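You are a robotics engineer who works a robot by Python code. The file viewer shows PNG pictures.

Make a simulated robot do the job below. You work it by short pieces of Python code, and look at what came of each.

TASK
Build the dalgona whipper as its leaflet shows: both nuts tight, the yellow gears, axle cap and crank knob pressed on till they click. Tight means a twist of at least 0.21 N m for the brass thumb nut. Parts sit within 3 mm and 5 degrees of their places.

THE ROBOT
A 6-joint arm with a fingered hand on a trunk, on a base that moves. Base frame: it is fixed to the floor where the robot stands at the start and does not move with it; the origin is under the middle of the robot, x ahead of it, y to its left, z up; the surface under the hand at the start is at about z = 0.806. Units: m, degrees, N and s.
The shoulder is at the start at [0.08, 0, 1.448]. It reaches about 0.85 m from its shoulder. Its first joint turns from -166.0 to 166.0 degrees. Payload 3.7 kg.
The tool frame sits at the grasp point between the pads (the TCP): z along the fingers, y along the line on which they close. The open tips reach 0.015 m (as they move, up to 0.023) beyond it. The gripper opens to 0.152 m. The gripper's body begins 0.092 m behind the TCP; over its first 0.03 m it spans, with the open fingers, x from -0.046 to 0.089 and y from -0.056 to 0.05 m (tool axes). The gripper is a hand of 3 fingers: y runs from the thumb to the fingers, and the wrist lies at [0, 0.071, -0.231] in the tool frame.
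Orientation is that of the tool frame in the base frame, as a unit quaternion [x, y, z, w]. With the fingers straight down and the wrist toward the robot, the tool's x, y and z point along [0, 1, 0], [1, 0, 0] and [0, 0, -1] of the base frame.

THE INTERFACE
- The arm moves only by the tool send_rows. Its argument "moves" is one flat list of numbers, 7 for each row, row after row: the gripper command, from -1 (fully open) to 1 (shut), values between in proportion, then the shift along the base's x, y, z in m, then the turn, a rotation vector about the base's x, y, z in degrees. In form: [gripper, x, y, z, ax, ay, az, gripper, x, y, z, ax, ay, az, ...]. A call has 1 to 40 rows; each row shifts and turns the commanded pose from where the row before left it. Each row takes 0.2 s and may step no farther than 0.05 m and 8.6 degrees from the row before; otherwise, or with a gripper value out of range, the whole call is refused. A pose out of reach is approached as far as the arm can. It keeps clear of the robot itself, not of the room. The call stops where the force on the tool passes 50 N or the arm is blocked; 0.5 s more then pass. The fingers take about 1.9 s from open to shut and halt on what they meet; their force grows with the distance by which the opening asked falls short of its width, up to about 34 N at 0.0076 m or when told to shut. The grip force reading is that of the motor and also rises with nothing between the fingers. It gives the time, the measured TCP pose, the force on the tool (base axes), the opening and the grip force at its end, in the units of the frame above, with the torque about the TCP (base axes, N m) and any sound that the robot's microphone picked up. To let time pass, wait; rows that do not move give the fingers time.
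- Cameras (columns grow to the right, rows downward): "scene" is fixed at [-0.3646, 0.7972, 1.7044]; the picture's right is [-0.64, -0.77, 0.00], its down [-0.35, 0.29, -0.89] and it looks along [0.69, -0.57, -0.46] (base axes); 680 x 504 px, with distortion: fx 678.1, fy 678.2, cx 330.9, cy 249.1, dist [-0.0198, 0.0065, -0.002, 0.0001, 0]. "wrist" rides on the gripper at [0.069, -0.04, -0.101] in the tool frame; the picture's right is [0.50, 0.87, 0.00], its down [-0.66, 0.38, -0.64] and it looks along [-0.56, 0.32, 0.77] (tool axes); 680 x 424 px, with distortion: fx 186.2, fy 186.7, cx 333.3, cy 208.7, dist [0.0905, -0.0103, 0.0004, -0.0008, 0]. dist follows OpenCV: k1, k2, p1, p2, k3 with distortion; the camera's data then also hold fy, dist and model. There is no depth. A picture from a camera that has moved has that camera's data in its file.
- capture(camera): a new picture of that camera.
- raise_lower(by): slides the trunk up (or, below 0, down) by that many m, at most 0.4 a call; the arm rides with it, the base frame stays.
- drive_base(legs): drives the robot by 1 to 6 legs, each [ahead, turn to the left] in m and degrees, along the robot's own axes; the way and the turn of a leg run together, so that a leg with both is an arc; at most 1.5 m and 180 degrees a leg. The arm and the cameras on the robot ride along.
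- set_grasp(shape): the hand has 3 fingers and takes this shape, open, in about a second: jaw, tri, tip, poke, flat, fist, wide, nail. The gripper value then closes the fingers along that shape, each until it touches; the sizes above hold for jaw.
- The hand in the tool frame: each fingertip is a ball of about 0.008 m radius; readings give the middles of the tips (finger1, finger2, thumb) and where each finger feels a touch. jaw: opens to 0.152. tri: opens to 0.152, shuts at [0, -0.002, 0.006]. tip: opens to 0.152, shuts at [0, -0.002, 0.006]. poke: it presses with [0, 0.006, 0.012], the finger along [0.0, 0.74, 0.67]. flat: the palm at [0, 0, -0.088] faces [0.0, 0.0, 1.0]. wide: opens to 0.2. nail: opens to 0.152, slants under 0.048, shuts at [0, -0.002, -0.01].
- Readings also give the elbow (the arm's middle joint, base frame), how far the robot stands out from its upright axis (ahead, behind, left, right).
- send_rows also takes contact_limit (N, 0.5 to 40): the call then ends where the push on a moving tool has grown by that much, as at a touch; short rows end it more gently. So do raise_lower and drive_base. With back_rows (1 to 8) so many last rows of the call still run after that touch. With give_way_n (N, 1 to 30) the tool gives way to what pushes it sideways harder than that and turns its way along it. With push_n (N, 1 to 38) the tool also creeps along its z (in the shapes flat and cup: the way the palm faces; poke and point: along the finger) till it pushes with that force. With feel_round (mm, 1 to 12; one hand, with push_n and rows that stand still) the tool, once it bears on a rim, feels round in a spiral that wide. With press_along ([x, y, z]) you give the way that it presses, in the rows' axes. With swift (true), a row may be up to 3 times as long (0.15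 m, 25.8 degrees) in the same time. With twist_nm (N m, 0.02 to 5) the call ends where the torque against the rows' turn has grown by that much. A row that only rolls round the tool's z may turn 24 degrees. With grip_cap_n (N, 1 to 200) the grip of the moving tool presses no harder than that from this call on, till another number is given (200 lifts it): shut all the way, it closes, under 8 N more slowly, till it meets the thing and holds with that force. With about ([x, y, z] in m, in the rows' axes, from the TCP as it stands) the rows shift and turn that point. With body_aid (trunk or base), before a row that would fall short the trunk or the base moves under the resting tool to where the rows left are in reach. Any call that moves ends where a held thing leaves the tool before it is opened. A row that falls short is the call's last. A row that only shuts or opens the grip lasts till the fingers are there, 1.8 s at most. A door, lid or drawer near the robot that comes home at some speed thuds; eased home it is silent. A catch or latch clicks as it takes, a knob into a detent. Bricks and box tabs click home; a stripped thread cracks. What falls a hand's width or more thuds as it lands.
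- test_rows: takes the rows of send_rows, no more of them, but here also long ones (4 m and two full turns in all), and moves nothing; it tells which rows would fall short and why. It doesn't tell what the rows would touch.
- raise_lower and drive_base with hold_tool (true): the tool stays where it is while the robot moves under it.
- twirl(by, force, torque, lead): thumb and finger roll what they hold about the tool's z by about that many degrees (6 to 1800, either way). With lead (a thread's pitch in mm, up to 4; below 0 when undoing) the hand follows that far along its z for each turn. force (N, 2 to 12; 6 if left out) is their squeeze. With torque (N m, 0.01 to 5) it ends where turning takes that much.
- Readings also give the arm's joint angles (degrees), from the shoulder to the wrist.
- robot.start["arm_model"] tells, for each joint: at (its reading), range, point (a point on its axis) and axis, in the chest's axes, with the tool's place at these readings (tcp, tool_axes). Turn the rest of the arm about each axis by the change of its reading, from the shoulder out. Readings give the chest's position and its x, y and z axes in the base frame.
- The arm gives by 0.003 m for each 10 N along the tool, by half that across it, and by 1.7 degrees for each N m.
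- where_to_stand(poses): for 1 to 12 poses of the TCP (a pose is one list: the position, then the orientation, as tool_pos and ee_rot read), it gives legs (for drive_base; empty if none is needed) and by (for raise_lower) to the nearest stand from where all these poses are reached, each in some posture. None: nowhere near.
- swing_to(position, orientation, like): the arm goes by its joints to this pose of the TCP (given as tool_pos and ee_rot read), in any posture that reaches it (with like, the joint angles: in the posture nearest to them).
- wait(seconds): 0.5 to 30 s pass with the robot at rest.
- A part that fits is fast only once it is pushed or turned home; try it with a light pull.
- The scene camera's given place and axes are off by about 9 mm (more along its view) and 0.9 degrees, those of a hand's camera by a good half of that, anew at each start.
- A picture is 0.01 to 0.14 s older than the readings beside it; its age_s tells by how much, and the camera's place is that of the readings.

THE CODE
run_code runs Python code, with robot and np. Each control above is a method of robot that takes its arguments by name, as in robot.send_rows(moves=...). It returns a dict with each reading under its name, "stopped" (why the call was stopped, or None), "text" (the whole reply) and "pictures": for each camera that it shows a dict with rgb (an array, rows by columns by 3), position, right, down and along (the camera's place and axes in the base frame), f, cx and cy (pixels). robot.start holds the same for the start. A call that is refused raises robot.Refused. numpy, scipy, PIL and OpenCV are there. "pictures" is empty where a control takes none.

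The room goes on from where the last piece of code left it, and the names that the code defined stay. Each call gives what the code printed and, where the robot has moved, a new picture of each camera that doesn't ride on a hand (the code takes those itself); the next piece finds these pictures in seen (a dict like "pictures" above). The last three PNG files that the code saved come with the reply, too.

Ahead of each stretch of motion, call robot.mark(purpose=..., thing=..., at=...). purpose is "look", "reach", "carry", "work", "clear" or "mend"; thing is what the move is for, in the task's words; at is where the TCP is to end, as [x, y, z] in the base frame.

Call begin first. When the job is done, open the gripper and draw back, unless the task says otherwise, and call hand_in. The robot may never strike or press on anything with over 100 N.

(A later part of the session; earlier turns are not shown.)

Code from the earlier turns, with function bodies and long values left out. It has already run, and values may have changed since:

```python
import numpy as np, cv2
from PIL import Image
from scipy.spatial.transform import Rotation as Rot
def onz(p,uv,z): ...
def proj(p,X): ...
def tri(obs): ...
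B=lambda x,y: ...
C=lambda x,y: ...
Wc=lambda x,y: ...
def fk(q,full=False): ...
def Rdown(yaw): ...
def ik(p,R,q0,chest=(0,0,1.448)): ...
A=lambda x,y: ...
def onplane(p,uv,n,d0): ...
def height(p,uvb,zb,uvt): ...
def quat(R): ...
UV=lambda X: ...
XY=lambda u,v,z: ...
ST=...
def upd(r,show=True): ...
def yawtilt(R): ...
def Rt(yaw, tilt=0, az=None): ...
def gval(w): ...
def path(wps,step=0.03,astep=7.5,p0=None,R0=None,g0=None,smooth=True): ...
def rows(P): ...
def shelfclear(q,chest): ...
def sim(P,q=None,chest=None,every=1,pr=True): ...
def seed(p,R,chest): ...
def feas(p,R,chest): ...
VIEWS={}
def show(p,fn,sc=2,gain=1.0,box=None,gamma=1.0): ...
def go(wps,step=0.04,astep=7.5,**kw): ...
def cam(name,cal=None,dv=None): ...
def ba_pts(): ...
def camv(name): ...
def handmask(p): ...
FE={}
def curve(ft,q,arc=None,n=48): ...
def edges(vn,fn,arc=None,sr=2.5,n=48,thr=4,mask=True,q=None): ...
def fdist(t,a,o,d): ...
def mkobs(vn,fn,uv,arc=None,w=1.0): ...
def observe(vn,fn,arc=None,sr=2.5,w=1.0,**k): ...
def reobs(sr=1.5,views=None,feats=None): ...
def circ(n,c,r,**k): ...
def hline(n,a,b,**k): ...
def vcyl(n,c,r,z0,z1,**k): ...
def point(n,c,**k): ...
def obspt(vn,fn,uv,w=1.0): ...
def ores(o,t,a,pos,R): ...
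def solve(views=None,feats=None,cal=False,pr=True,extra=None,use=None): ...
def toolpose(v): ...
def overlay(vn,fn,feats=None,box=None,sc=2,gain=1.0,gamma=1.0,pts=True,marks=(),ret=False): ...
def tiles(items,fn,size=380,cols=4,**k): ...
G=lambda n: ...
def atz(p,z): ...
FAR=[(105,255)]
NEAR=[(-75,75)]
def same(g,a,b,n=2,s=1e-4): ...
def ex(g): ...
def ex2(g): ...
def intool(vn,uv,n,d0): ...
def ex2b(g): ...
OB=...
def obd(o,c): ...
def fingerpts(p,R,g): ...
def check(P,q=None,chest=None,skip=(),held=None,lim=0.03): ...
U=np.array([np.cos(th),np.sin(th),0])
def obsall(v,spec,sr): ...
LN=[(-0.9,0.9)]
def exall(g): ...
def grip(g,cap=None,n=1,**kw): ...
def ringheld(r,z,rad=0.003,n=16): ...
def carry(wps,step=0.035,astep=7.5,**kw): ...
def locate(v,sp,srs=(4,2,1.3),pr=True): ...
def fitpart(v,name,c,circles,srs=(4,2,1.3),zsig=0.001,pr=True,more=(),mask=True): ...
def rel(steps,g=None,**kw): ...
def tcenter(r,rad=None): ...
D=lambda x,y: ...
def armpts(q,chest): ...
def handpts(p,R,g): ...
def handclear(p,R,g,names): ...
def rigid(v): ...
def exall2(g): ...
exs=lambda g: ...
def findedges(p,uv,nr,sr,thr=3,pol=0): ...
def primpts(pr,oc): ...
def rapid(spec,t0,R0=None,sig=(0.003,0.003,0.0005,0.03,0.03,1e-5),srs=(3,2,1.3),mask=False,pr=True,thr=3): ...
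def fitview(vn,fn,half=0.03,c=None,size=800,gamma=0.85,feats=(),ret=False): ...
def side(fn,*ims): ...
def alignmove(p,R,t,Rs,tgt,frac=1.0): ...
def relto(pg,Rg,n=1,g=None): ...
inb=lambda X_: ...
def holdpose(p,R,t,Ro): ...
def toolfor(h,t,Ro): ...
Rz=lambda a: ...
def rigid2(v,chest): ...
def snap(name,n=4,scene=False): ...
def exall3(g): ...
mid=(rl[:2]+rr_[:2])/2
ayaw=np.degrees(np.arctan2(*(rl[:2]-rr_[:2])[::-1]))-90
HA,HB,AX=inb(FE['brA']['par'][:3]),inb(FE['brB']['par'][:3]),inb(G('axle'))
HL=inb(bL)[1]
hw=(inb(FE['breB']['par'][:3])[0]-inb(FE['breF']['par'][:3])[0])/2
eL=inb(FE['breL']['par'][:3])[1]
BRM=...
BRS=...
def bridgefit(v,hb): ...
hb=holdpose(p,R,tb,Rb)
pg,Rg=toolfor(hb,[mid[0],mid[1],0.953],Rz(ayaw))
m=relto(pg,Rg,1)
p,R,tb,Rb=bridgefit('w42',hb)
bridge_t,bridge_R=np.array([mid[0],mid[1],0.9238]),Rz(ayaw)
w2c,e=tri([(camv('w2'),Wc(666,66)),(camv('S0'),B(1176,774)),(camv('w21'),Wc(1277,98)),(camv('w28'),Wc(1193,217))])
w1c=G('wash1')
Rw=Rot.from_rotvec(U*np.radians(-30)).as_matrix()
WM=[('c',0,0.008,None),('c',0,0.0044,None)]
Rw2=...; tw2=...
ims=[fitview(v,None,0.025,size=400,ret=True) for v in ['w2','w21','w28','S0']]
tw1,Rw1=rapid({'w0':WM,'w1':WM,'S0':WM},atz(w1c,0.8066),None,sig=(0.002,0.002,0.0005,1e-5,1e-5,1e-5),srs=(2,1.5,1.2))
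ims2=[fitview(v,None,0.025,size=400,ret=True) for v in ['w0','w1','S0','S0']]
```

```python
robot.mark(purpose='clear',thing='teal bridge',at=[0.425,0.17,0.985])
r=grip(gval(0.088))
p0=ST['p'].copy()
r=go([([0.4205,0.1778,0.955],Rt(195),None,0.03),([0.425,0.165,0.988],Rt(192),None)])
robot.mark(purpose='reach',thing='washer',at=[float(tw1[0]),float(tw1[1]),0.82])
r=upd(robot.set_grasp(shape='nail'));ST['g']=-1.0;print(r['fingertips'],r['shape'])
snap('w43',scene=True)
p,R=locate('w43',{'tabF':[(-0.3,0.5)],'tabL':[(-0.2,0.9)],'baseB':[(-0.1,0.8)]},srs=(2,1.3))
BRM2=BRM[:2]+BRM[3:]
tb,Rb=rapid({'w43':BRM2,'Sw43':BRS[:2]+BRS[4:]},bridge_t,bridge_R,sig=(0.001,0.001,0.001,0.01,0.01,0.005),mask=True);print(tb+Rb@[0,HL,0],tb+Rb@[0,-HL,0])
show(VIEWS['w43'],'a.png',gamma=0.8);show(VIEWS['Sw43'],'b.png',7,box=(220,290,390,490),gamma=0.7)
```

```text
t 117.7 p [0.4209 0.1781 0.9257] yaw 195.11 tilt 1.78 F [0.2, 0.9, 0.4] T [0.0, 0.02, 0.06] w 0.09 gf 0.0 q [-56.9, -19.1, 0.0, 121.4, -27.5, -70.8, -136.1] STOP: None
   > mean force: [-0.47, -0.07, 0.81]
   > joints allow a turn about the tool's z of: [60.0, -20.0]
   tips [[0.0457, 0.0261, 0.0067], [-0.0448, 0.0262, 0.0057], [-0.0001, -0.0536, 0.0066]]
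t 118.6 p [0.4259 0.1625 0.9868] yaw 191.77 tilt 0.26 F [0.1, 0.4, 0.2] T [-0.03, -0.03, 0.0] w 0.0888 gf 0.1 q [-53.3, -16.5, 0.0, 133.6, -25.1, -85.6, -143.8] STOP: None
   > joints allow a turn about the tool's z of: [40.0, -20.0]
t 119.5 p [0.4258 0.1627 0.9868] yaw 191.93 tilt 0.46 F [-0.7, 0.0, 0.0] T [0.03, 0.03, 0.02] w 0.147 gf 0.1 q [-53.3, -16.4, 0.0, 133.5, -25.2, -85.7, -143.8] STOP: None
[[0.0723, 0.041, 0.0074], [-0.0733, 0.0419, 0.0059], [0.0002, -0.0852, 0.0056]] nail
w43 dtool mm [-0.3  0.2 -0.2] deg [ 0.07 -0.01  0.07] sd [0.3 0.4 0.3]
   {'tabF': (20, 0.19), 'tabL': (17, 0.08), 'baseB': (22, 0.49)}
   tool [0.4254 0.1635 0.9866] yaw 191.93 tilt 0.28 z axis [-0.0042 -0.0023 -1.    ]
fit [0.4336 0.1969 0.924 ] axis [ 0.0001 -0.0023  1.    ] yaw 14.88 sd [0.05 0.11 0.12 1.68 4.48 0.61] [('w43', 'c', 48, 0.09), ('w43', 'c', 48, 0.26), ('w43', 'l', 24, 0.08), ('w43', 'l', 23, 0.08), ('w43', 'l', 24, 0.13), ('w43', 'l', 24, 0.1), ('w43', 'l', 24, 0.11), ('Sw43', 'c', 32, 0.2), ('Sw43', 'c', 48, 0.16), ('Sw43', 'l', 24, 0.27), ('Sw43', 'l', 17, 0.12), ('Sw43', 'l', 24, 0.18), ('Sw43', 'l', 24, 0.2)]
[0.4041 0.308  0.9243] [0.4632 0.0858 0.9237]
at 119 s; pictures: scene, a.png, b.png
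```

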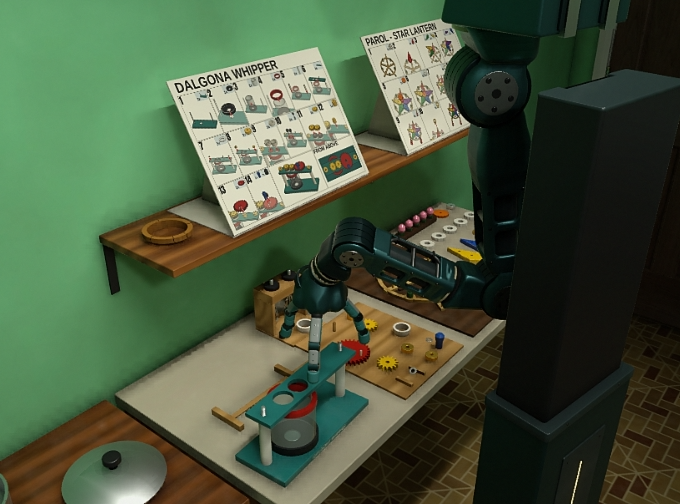

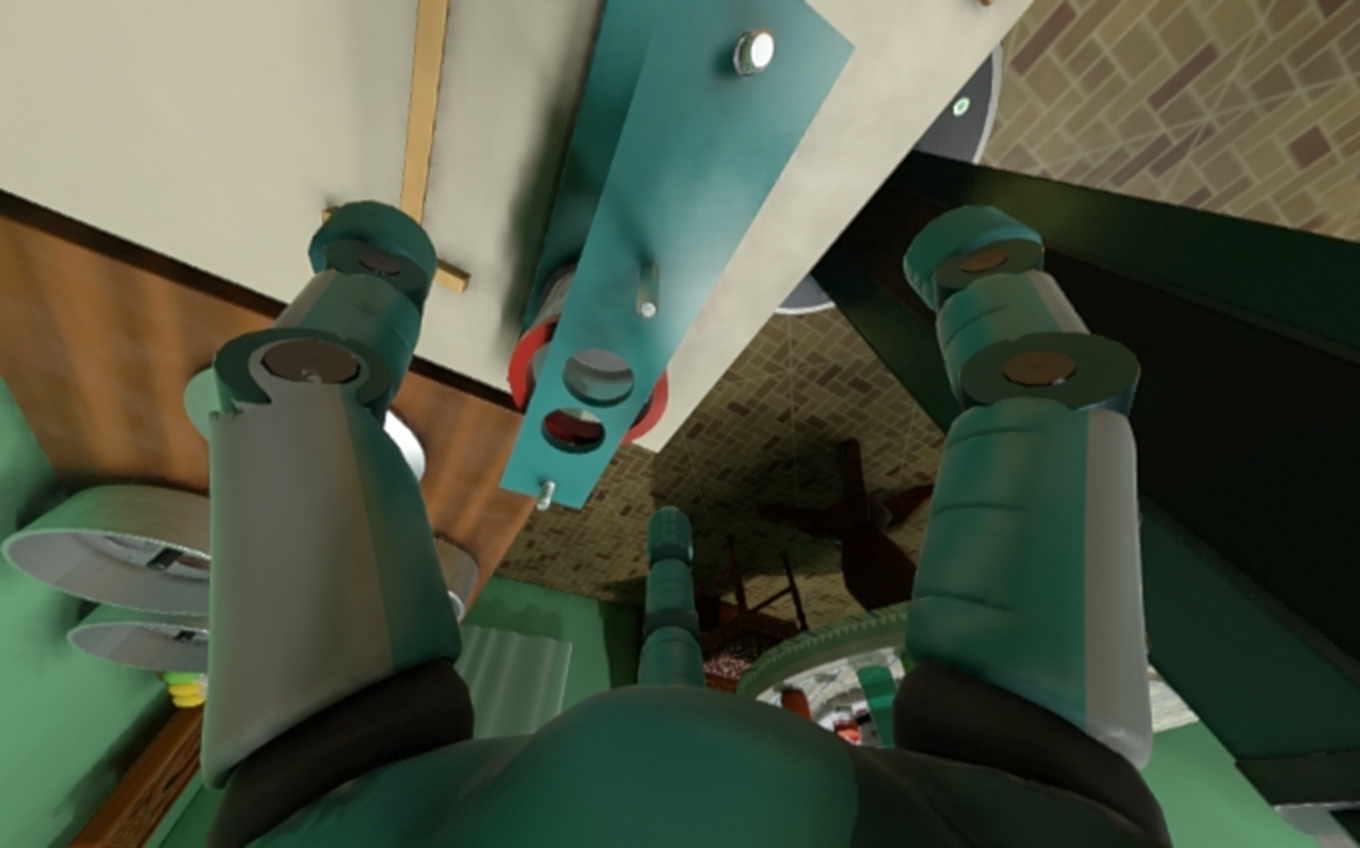

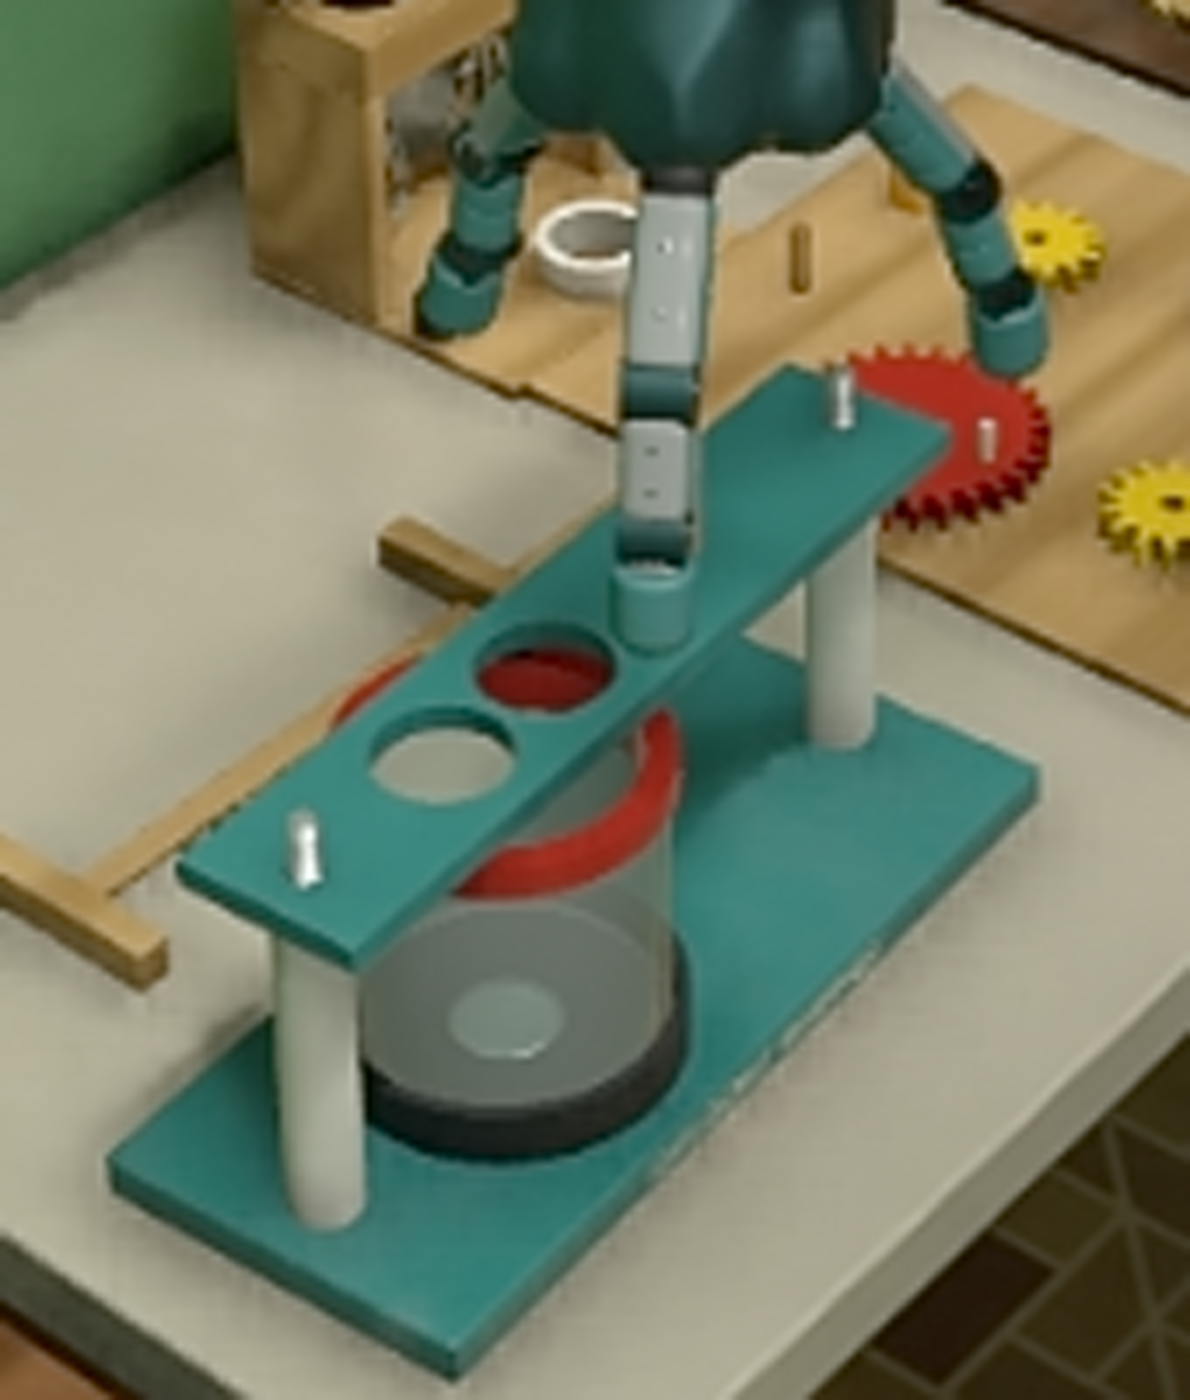

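```python
bridge_t,bridge_R=np.array([0.4336,0.1969,0.9240]),Rz(14.88)
BW=lambda x,y,z=0:bridge_t+bridge_R@np.array([x,y,z])
circ('hA',BW(*HA[:2]),0.0187);circ('hB',BW(*HB[:2]),0.0188)
hline('bF',BW(-hw,-0.127),BW(-hw,0.127));hline('bB',BW(hw,-0.127),BW(hw,0.127));hline('bL',BW(-0.026,eL),BW(0.026,eL));hline('bR',BW(-0.026,-eL),BW(0.026,-eL))
axl=BW(0,-0.0440);print(axl,BW(*HA[:2]),BW(*HB[:2]))
for i,y in enumerate(np.linspace(-0.11,0.11,12)): OB['br%d'%i]=('c',*BW(0,y)[:2],0.031,0.924)
OB['axle']=('c',axl[0],axl[1],0.004,0.962)
OB['mat']=('b',0.365,0.66,-0.33,-0.09,0.805);OB['table']=('b',0.346,0.84,-1.02,0.27,0.8)
for n,g,rad,top in [('nut1','nut1',0.0135,0.818),('nut2','nut2',0.0135,0.818),('bush2','bush2',0.0206,0.822),('bush1','bush1',0.0206,0.822),('yg1','yg1',0.0245,0.817),('yg2','yg2',0.0245,0.817),('rg','rg',0.045,0.817),('knob','knob',0.0095,0.843)]:
    OB[n]=('c',*G(g)[:2],rad,top);print(n,G(g))
g_=gval(0.027)
WP=[([0.465,0.04,0.988],Rt(152),0.0),([0.497,-0.09,0.945],Rt(108),g_),([0.493,-0.18,0.885],Rt(68),g_),([tw1[0],tw1[1],0.852],Rt(52),g_)]
check(path(WP+[([tw1[0],tw1[1],0.8195],None,None)],step=0.02,astep=6));
print(robot.test_rows(moves=rows(path(WP,0.04,8)))['text'])
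```

```text
[0.4449 0.1544 0.924 ] [0.4286 0.2153 0.924 ] [0.4179 0.2558 0.924 ]
nut1 [ 0.4329 -0.1528  0.8192]
nut2 [ 0.4859 -0.1325  0.8196]
bush2 [ 0.5448 -0.1747  0.8233]
bush1 [ 0.702  -0.0132  0.8202]
yg1 [ 0.4777 -0.0628  0.8159]
yg2 [ 0.6132 -0.1304  0.8161]
rg [ 0.5608 -0.0287  0.8165]
knob [ 0.4516 -0.1986  0.8427]
rows 27 joint margin (np.float64(11.1), 5, 'j4') end q [ 28.   5.  74. -39. -89. -76.]
   {'mat/finger': (0.0, 27), 'table/finger': (0.005, 27), 'knob/finger': (0.0121, 27), 'bush2/finger': (0.0145, 27), 'axle/finger': (0.0152, 4), 'nut2/finger': (0.0215, 27), 'nut1/finger': (0.0234, 27), 'rodR/finger': (0.0293, 8)}
every row is in reach
fingertips at the last pose, as now bent (base frame): [[0.454, -0.125, 0.846], [0.568, -0.215, 0.848], [0.433, -0.27, 0.848]]
at 119 s; pictures: scene
```

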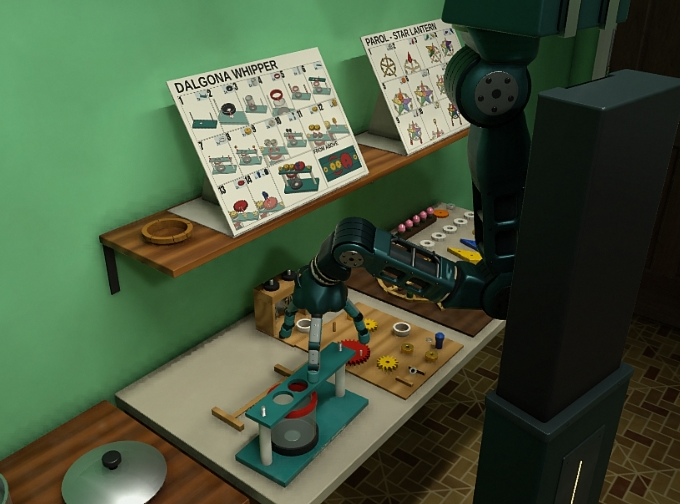

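```python
WP[-1]=([tw1[0],tw1[1],0.84],Rt(52),g_)
r=go(WP,step=0.04,astep=8);print(r['fingertips'])
snap('w44',scene=True)
show(VIEWS['w44'],'a.png',gamma=0.8);show(VIEWS['Sw44'],'b.png',10,box=(370,270,480,380),gamma=0.7)
```

```text
t 123.6 p [ 0.4866 -0.2056  0.8411] yaw 51.83 tilt 0.11 F [0.2, 0.8, -0.2] T [0.02, 0.0, 0.01] w 0.0262 gf 0.0 q [27.6, 4.8, 0.0, 80.3, -39.2, -92.9, -78.7] STOP: None
   > joints allow a turn about the tool's z of: [50.0, -80.0]
[[0.0191, 0.0106, -0.0105], [-0.0199, 0.0109, -0.0097], [0.0006, -0.0218, -0.0099]]
at 124 s; pictures: scene, a.png, b.png
```

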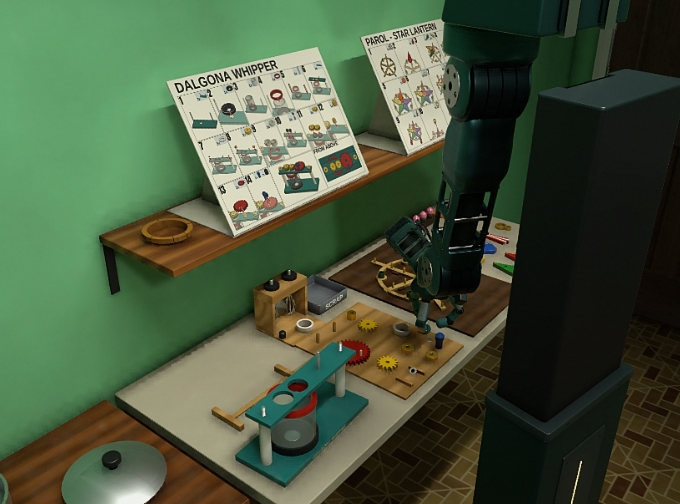

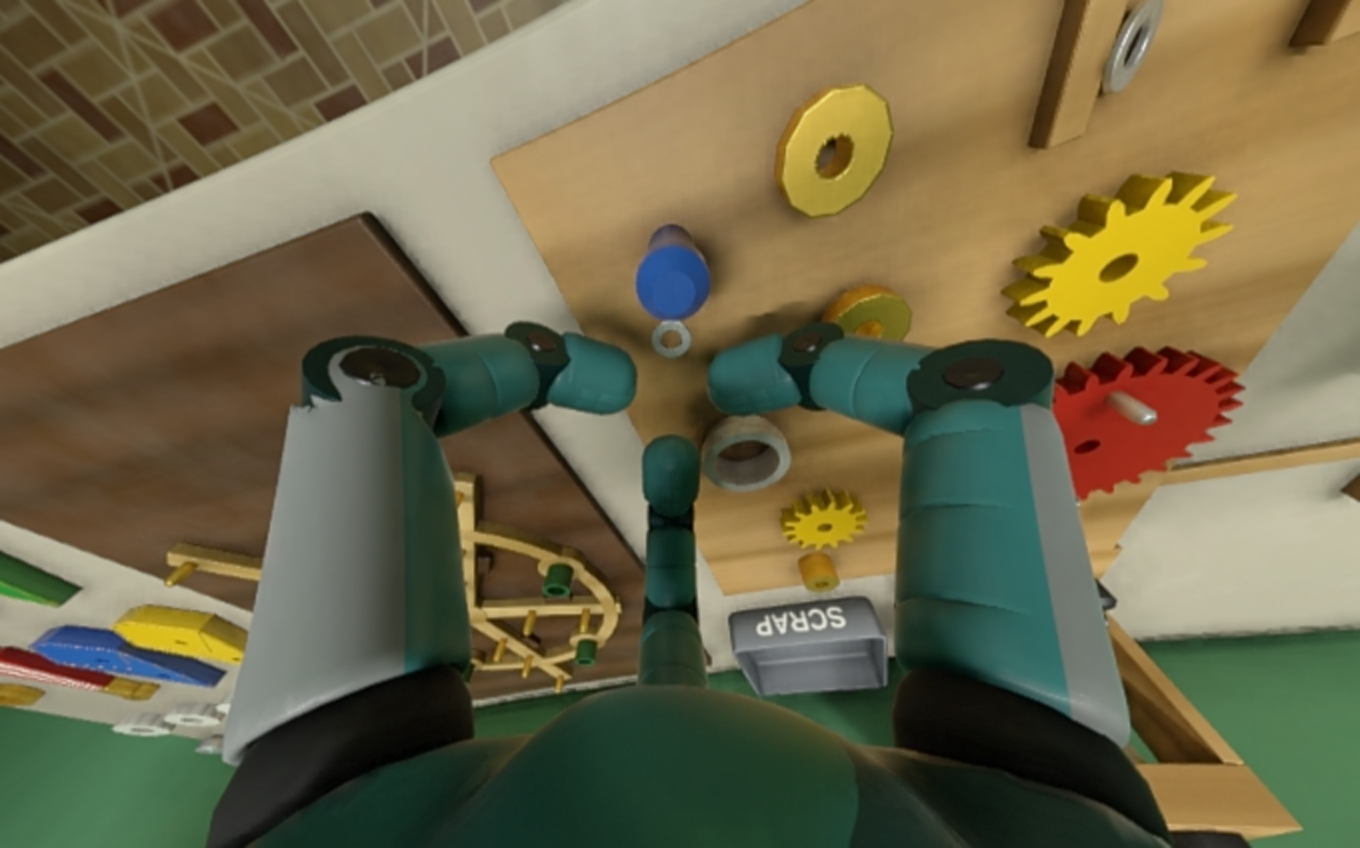

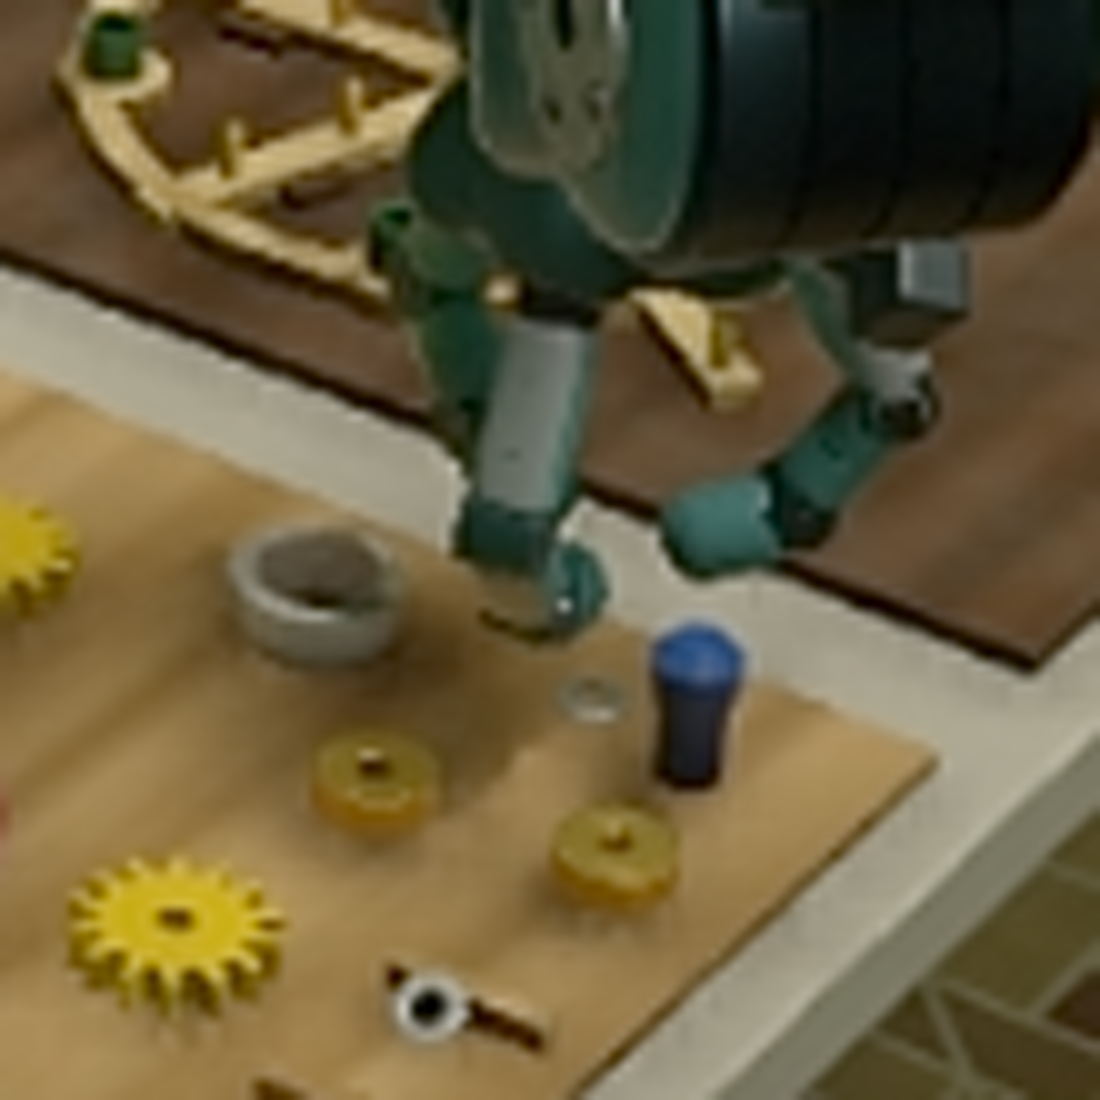

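```python
import inspect
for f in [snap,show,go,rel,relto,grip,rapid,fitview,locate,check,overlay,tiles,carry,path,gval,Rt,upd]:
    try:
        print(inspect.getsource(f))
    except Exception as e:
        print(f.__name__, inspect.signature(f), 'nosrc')
print(WM)
print(ST['p'],ST['g'])
show('w44','/tmp/a.png',2)
```

```text
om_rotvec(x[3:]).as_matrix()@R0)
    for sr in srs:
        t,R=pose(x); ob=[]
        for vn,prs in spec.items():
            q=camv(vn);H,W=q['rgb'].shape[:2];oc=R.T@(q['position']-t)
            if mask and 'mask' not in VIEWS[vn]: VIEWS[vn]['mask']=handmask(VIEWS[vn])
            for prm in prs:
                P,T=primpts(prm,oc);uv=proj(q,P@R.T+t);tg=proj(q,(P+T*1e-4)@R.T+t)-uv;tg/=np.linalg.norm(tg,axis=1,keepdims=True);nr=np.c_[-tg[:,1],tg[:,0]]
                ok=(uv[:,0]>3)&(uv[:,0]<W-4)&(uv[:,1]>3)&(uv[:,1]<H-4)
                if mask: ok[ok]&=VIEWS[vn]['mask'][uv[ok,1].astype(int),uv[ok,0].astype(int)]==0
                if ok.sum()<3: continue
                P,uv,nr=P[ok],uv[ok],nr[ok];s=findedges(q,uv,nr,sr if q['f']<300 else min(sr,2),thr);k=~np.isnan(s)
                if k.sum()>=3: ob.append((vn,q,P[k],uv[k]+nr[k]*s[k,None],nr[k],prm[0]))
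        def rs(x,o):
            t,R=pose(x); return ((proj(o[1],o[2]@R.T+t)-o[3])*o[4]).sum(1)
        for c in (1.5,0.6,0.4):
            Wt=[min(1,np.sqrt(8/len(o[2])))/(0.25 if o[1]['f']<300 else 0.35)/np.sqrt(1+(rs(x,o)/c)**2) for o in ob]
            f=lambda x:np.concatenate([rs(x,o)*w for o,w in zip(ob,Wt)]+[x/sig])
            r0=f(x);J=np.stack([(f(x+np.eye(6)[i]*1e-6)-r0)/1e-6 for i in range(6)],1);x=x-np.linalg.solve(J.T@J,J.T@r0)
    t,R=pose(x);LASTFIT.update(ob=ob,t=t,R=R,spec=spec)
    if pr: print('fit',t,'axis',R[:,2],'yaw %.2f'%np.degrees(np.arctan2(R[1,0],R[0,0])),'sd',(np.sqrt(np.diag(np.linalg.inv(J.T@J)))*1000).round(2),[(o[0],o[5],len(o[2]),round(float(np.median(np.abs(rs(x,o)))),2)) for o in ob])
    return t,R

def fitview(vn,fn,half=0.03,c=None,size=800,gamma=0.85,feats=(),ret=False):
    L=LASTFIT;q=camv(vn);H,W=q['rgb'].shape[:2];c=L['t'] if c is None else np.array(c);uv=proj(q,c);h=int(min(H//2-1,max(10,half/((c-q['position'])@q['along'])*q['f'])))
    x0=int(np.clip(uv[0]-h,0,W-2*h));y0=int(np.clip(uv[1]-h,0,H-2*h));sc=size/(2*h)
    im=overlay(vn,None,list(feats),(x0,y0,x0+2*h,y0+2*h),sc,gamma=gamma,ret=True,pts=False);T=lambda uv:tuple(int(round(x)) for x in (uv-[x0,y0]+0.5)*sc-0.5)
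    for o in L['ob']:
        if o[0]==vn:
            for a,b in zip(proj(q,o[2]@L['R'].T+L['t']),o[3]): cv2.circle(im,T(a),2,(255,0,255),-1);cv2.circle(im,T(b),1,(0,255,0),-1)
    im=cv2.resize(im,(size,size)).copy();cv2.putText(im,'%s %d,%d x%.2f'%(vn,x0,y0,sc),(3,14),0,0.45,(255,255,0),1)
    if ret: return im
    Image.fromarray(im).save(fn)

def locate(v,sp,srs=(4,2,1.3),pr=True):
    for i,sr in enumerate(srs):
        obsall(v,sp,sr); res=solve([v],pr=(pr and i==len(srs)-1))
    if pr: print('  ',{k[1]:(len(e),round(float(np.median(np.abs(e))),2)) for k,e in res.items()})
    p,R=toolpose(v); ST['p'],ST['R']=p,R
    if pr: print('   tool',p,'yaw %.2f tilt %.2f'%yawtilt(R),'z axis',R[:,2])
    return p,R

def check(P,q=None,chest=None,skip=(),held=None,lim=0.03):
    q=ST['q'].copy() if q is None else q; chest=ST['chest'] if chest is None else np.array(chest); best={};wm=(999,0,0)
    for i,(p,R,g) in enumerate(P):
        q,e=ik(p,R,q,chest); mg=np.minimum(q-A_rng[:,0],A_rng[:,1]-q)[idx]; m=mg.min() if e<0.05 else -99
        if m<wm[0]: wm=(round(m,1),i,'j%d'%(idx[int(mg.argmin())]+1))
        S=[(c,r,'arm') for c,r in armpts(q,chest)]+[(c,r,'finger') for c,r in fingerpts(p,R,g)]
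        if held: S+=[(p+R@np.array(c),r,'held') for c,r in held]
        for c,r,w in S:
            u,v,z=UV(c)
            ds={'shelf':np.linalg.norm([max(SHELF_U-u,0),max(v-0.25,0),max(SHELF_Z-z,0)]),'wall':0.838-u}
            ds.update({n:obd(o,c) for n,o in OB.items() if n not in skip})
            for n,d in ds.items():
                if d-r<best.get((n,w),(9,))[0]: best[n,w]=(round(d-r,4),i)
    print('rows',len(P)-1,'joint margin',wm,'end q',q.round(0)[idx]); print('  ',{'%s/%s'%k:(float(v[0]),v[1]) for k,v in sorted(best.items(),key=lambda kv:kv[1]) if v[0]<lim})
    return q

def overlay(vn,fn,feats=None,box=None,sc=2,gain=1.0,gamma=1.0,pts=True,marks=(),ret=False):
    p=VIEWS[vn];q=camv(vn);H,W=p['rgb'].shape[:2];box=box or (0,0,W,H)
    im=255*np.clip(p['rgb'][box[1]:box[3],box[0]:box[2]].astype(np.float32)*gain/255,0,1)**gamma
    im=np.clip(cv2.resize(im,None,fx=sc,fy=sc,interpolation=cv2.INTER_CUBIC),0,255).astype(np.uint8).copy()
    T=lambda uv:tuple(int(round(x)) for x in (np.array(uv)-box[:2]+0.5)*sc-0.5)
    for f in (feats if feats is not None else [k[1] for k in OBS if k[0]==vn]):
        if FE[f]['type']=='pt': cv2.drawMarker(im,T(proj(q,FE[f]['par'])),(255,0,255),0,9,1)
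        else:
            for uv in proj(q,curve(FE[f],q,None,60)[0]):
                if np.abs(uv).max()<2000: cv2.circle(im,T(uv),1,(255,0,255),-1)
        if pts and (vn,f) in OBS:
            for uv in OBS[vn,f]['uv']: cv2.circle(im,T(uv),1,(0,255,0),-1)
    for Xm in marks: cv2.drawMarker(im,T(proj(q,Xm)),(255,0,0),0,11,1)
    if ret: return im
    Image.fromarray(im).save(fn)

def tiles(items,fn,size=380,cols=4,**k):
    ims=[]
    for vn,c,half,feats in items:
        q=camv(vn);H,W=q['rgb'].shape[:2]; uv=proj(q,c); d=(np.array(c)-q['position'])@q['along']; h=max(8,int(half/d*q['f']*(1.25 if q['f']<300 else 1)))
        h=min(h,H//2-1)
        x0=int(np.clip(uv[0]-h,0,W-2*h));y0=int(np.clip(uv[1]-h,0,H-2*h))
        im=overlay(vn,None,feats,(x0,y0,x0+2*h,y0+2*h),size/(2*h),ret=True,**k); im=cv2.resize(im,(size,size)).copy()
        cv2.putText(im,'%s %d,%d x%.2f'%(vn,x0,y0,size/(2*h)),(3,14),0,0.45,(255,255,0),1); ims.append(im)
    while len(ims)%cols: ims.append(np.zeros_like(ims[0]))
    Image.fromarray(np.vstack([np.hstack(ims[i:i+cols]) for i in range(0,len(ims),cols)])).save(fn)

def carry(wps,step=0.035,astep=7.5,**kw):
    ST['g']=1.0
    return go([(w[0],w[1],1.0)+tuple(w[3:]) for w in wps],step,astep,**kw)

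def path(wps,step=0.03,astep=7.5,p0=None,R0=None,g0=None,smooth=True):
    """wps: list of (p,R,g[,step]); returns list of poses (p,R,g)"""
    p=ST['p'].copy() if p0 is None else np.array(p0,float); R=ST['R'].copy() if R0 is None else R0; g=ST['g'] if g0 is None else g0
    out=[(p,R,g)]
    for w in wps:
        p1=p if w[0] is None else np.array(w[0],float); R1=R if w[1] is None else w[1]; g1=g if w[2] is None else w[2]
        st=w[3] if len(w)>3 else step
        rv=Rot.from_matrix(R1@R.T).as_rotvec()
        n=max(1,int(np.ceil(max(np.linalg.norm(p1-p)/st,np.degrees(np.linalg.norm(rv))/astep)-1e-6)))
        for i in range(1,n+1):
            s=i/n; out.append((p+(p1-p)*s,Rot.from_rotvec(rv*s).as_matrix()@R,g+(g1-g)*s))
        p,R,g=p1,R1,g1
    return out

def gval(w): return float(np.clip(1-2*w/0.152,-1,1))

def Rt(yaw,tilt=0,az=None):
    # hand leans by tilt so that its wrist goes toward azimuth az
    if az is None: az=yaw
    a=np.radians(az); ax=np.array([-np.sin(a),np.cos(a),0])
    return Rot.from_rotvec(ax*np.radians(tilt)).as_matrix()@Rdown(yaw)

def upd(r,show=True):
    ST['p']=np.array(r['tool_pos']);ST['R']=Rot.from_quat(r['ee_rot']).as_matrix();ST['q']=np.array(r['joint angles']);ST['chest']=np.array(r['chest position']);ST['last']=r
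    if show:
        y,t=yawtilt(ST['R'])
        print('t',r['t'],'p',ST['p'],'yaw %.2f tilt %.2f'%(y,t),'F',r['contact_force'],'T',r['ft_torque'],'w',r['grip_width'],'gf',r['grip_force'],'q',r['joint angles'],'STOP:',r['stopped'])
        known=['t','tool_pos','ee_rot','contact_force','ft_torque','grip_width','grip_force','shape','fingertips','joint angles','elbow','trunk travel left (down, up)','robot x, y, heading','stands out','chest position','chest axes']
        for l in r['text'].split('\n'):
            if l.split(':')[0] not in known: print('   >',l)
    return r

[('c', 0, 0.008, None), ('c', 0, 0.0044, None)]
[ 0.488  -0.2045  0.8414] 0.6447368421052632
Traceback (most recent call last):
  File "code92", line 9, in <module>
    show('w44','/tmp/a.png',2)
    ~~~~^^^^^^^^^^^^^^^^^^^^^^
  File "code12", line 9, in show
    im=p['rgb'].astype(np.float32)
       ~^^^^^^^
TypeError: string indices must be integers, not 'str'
at 124 s; pictures: none, as the robot has not moved
```

```python
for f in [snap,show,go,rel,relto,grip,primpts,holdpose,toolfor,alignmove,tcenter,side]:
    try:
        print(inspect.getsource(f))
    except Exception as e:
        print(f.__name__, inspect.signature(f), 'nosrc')
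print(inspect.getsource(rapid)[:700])
show(VIEWS['w44'],'/tmp/a.png',2)
show(VIEWS['Sw44'],'/tmp/b.png',2)
print(ST['last']['text'])
```

```text
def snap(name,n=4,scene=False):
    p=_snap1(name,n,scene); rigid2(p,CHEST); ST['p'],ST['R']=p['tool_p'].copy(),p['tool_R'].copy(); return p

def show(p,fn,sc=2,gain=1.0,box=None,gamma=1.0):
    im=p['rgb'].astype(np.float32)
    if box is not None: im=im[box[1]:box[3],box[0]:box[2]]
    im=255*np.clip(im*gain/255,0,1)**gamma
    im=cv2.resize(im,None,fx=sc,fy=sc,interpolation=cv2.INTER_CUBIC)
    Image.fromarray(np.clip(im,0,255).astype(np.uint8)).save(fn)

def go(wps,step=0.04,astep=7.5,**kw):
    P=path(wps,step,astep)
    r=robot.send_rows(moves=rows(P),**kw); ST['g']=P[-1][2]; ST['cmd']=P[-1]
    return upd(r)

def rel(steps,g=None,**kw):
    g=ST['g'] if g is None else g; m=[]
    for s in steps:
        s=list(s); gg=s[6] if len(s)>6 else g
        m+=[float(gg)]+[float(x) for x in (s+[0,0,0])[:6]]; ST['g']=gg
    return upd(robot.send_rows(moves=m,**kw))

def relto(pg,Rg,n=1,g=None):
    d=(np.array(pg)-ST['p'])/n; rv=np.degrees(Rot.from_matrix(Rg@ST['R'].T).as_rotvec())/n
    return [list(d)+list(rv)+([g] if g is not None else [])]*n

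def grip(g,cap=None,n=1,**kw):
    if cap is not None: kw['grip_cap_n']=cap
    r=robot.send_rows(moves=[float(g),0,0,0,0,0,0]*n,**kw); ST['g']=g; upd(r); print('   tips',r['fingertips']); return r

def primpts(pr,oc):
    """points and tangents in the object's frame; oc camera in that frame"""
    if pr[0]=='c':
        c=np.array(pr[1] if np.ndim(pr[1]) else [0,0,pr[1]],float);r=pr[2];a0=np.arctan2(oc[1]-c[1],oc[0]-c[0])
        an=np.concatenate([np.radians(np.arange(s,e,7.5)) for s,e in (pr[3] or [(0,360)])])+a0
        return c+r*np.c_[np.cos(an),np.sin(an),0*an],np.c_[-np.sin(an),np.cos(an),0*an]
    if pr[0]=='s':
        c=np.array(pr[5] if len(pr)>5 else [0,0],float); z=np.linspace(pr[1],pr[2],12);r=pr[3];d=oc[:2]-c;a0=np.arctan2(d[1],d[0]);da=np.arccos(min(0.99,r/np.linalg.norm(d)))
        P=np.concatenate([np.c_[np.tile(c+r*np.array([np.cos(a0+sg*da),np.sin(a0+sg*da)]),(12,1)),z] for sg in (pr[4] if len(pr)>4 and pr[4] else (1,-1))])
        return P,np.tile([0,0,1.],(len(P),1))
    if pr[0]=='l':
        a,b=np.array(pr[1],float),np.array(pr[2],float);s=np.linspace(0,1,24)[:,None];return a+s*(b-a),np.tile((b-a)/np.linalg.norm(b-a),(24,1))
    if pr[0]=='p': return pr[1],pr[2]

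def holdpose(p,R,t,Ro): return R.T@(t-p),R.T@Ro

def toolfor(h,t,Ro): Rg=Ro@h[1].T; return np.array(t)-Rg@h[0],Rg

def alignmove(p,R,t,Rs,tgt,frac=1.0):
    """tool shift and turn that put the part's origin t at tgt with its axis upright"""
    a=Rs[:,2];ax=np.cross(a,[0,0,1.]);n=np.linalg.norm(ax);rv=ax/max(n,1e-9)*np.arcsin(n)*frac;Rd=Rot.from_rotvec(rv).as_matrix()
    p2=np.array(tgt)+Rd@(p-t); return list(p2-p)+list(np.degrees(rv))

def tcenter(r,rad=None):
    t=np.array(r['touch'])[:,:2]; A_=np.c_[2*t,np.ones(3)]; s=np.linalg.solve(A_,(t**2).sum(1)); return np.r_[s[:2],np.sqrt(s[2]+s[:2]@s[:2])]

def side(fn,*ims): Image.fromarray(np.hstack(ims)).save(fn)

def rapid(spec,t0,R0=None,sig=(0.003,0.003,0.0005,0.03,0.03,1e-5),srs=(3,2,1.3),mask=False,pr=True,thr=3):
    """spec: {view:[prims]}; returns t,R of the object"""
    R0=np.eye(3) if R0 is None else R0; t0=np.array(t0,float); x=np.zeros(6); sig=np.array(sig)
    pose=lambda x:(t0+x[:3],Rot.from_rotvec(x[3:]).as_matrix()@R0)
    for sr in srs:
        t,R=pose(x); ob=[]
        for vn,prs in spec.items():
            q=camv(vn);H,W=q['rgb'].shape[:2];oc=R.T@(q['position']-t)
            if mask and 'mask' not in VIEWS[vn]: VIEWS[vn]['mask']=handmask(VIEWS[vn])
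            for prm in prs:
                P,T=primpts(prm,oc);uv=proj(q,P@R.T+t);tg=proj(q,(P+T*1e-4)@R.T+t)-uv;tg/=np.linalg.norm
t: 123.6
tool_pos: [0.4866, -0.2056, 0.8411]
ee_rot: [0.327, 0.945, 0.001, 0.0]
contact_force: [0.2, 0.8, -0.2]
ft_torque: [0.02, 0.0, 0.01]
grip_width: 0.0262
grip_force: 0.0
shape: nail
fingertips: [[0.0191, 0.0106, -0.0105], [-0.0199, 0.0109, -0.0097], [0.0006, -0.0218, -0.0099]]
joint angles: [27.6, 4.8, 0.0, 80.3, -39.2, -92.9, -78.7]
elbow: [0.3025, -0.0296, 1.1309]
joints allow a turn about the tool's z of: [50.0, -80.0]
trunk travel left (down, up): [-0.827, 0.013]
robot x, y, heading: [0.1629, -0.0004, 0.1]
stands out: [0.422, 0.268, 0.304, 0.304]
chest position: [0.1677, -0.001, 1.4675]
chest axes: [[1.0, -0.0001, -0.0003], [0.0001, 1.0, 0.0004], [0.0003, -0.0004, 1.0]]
at 124 s; pictures: a.png, b.png
```

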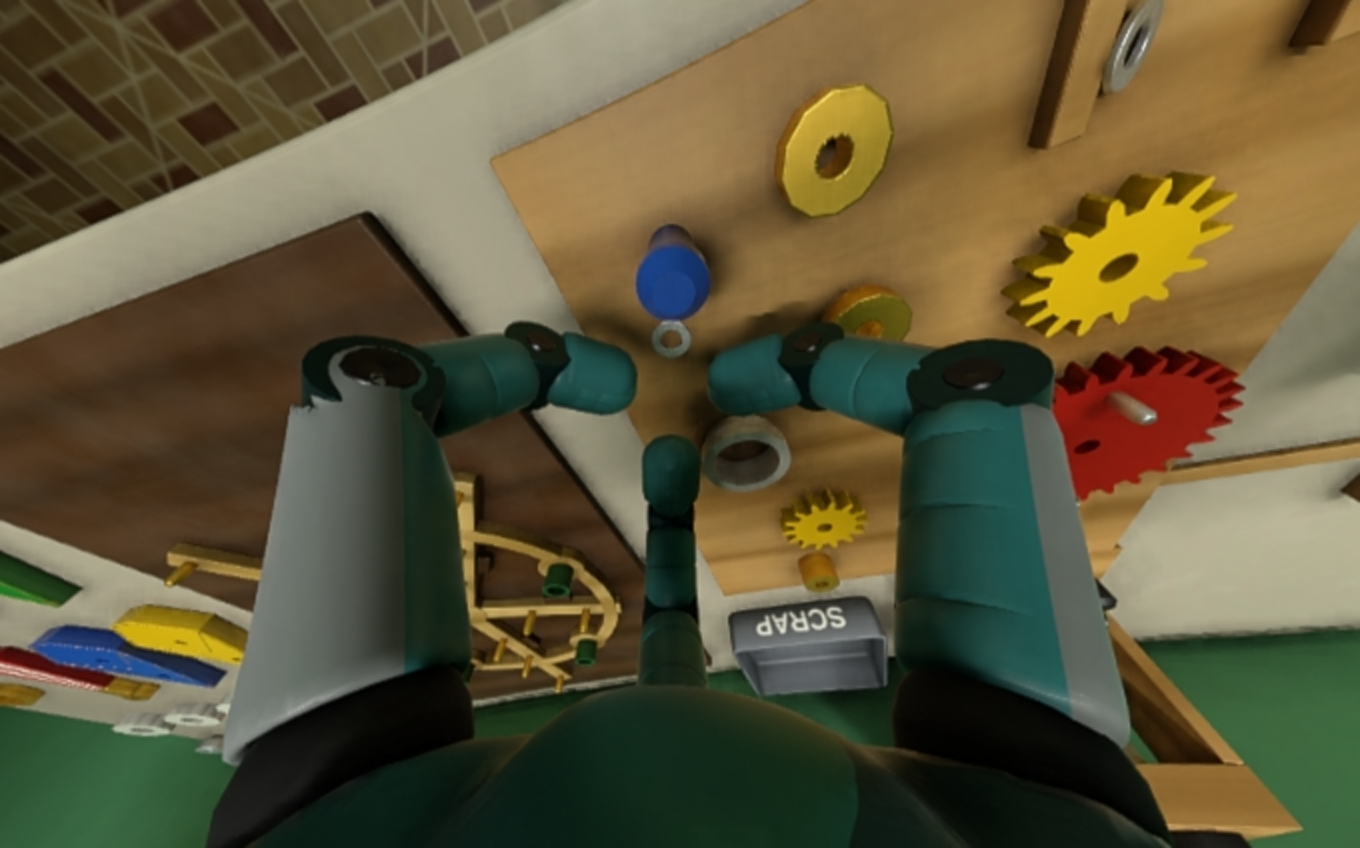

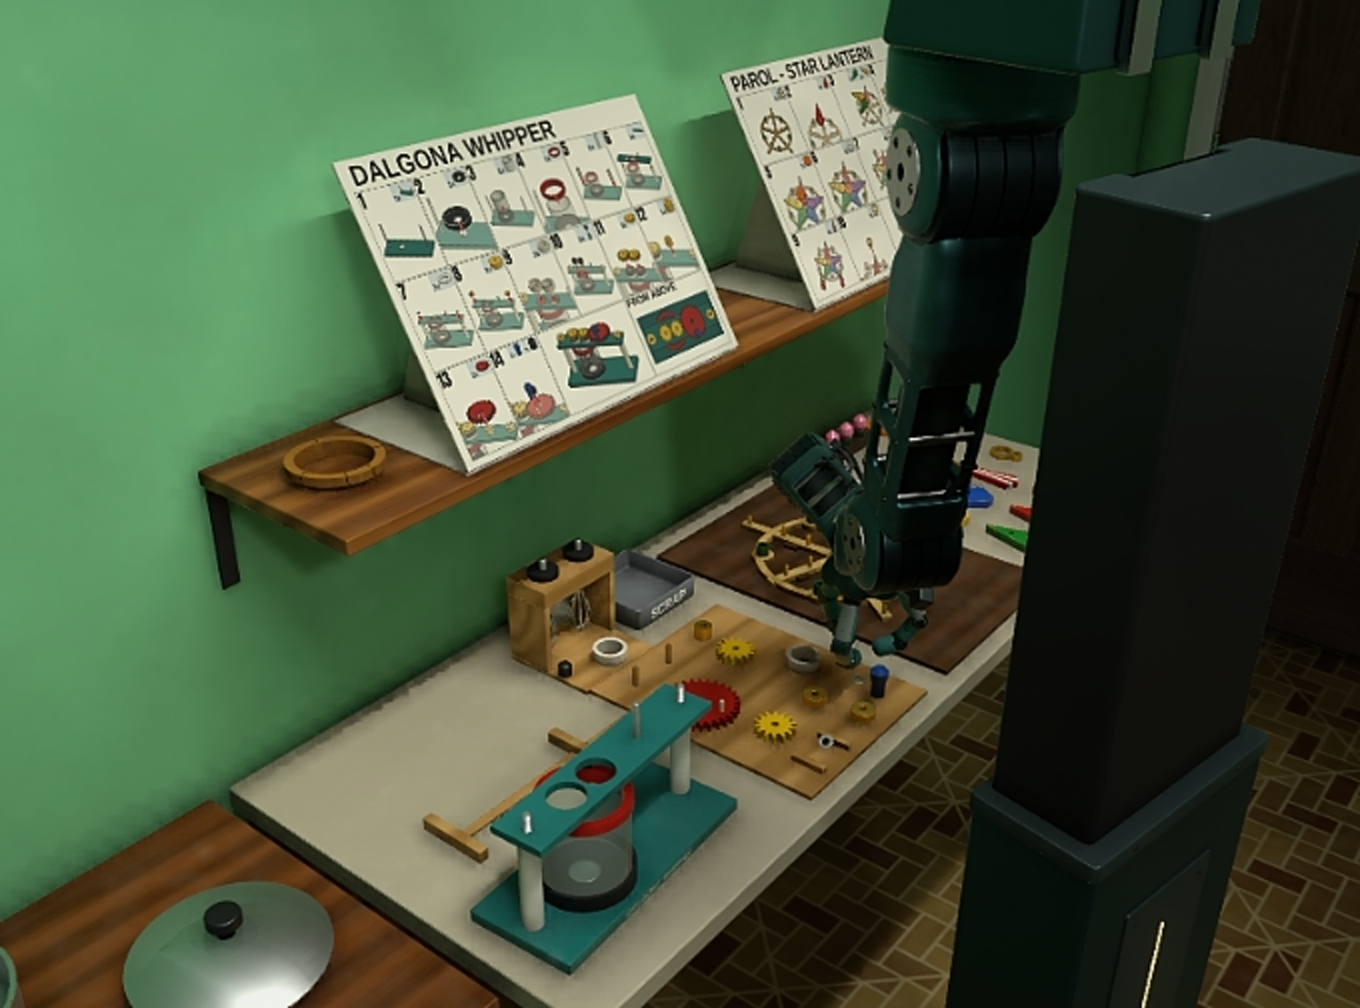

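```python
p,R=toolpose('w44');print(p,yawtilt(R),R[:,2])
t,Ro=rapid({'w44':WM},[0.4854,-0.2040,0.8064],sig=(0.003,0.003,0.0002,1e-5,1e-5,1e-5))
print(R.T@(t-p), t-p)
fitview('w44','/tmp/a.png',0.03)
print([k for k in FE])
print(LN,FAR,NEAR)
```

```text
[ 0.488  -0.2045  0.8414] (np.float64(51.84146743874703), np.float64(0.08893287261619787)) [ 0.0015  0.0002 -1.    ]
fit [ 0.4855 -0.2039  0.8064] axis [-0. -0.  1.] yaw 0.00 sd [0.14 0.08 0.2  0.01 0.01 0.01] [('w44', 'c', 48, 0.18), ('w44', 'c', 48, 0.15)]
[ 0.0023 -0.0012  0.035 ] [-0.0025  0.0005 -0.035 ]
['p_nut1', 'p_nut2', 'p_wash1', 'p_bush2', 'p_knob', 'p_matFR', 'p_matBR', 'p_matFL', 'p_yg1', 'p_yg2', 'p_rg', 'p_boss', 'p_brR', 'p_brL', 'p_brA', 'p_brB', 'p_sp2', 'p_sp1', 'p_bush1', 'p_baseFL', 'p_baseFR', 'p_rodL', 'p_rodR', 'p_wh2', 'p_baseBL', 'p_baseBR', 'p_axle', 'p_brFL', 'p_brBL', 'p_brBR', 'p_brFR', 'p_tabFL', 'boss', 'brA', 'brB', 'brL', 'brR', 'baseF', 'breF', 'baseB', 'breB', 'baseL', 'breL', 'baseR', 'breR', 'matF', 'matR', 'rodL', 'rodR', 'nut2', 'bush2', 'bush2i', 'holdT', 'holdB', 'glT', 'glB', 'ringT', 'ringTi', 'ringB', 'hh_0', 'hh_1', 'gg_0', 'gg_1', 'rr_0', 'rr_1', 'glrim', 'sp1T', 'sp1', 'sp1I', 'sp2T', 'sp2', 'sp2I', 'ss_0', 'sB', 'ringO', 'ringI', 'tabF', 'tabL', 'hA', 'hB', 'bF', 'bB', 'bL', 'bR']
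[(-0.9, 0.9)] [(105, 255)] [(-75, 75)]
at 124 s; pictures: a.png
```

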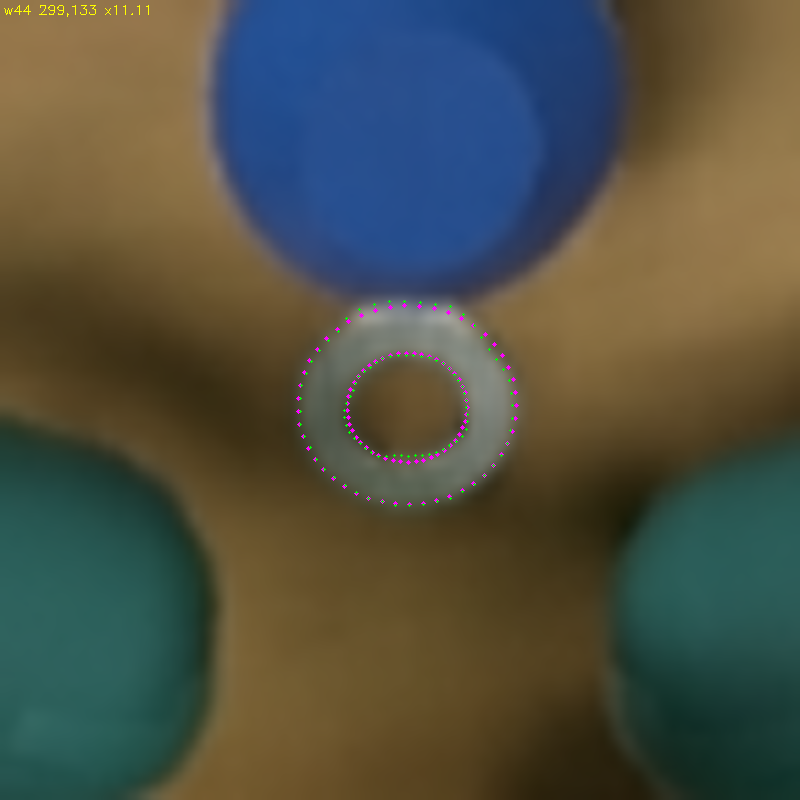

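```python
robot.mark(purpose='reach',thing='washer',at=[0.4855,-0.2039,0.805])
r=rel([(-0.0025,0.0005,-0.016),(0,0,-0.011),(0,0,-0.005)],contact_limit=3)
r=rel([(0,0,0)]*4,push_n=3)
print(r['fingertips'],r.get('touch'))
snap('w45');print(toolpose('w45')[0]);show(VIEWS['w45'],'/tmp/a.png',4,box=(230,110,440,290))
```

```text
t 125.3 p [ 0.4843 -0.2031  0.8099] yaw 52.08 tilt 0.11 F [-1.3, -0.4, -0.3] T [-0.02, -0.04, -0.01] w 0.0262 gf 0.0 q [27.6, 5.8, 0.0, 71.9, -39.3, -87.1, -74.2] STOP: None
   > joints allow a turn about the tool's z of: [260.0, -80.0]
t 126.5 p [ 0.4845 -0.2022  0.8051] yaw 52.08 tilt 0.11 F [0.5, 0.2, 0.0] T [0.0, 0.0, -0.01] w 0.0262 gf 0.0 q [27.6, 6.0, 0.0, 70.7, -39.3, -86.3, -73.5] STOP: None
   > mean force: [0.17, 0.16, -0.07]
   > joints allow a turn about the tool's z of: [260.0, -80.0]
[[0.0191, 0.0106, -0.0105], [-0.0199, 0.0109, -0.0097], [0.0006, -0.0218, -0.0099]] None
[ 0.4845 -0.2026  0.8058]
at 126 s; pictures: scene, a.png
```

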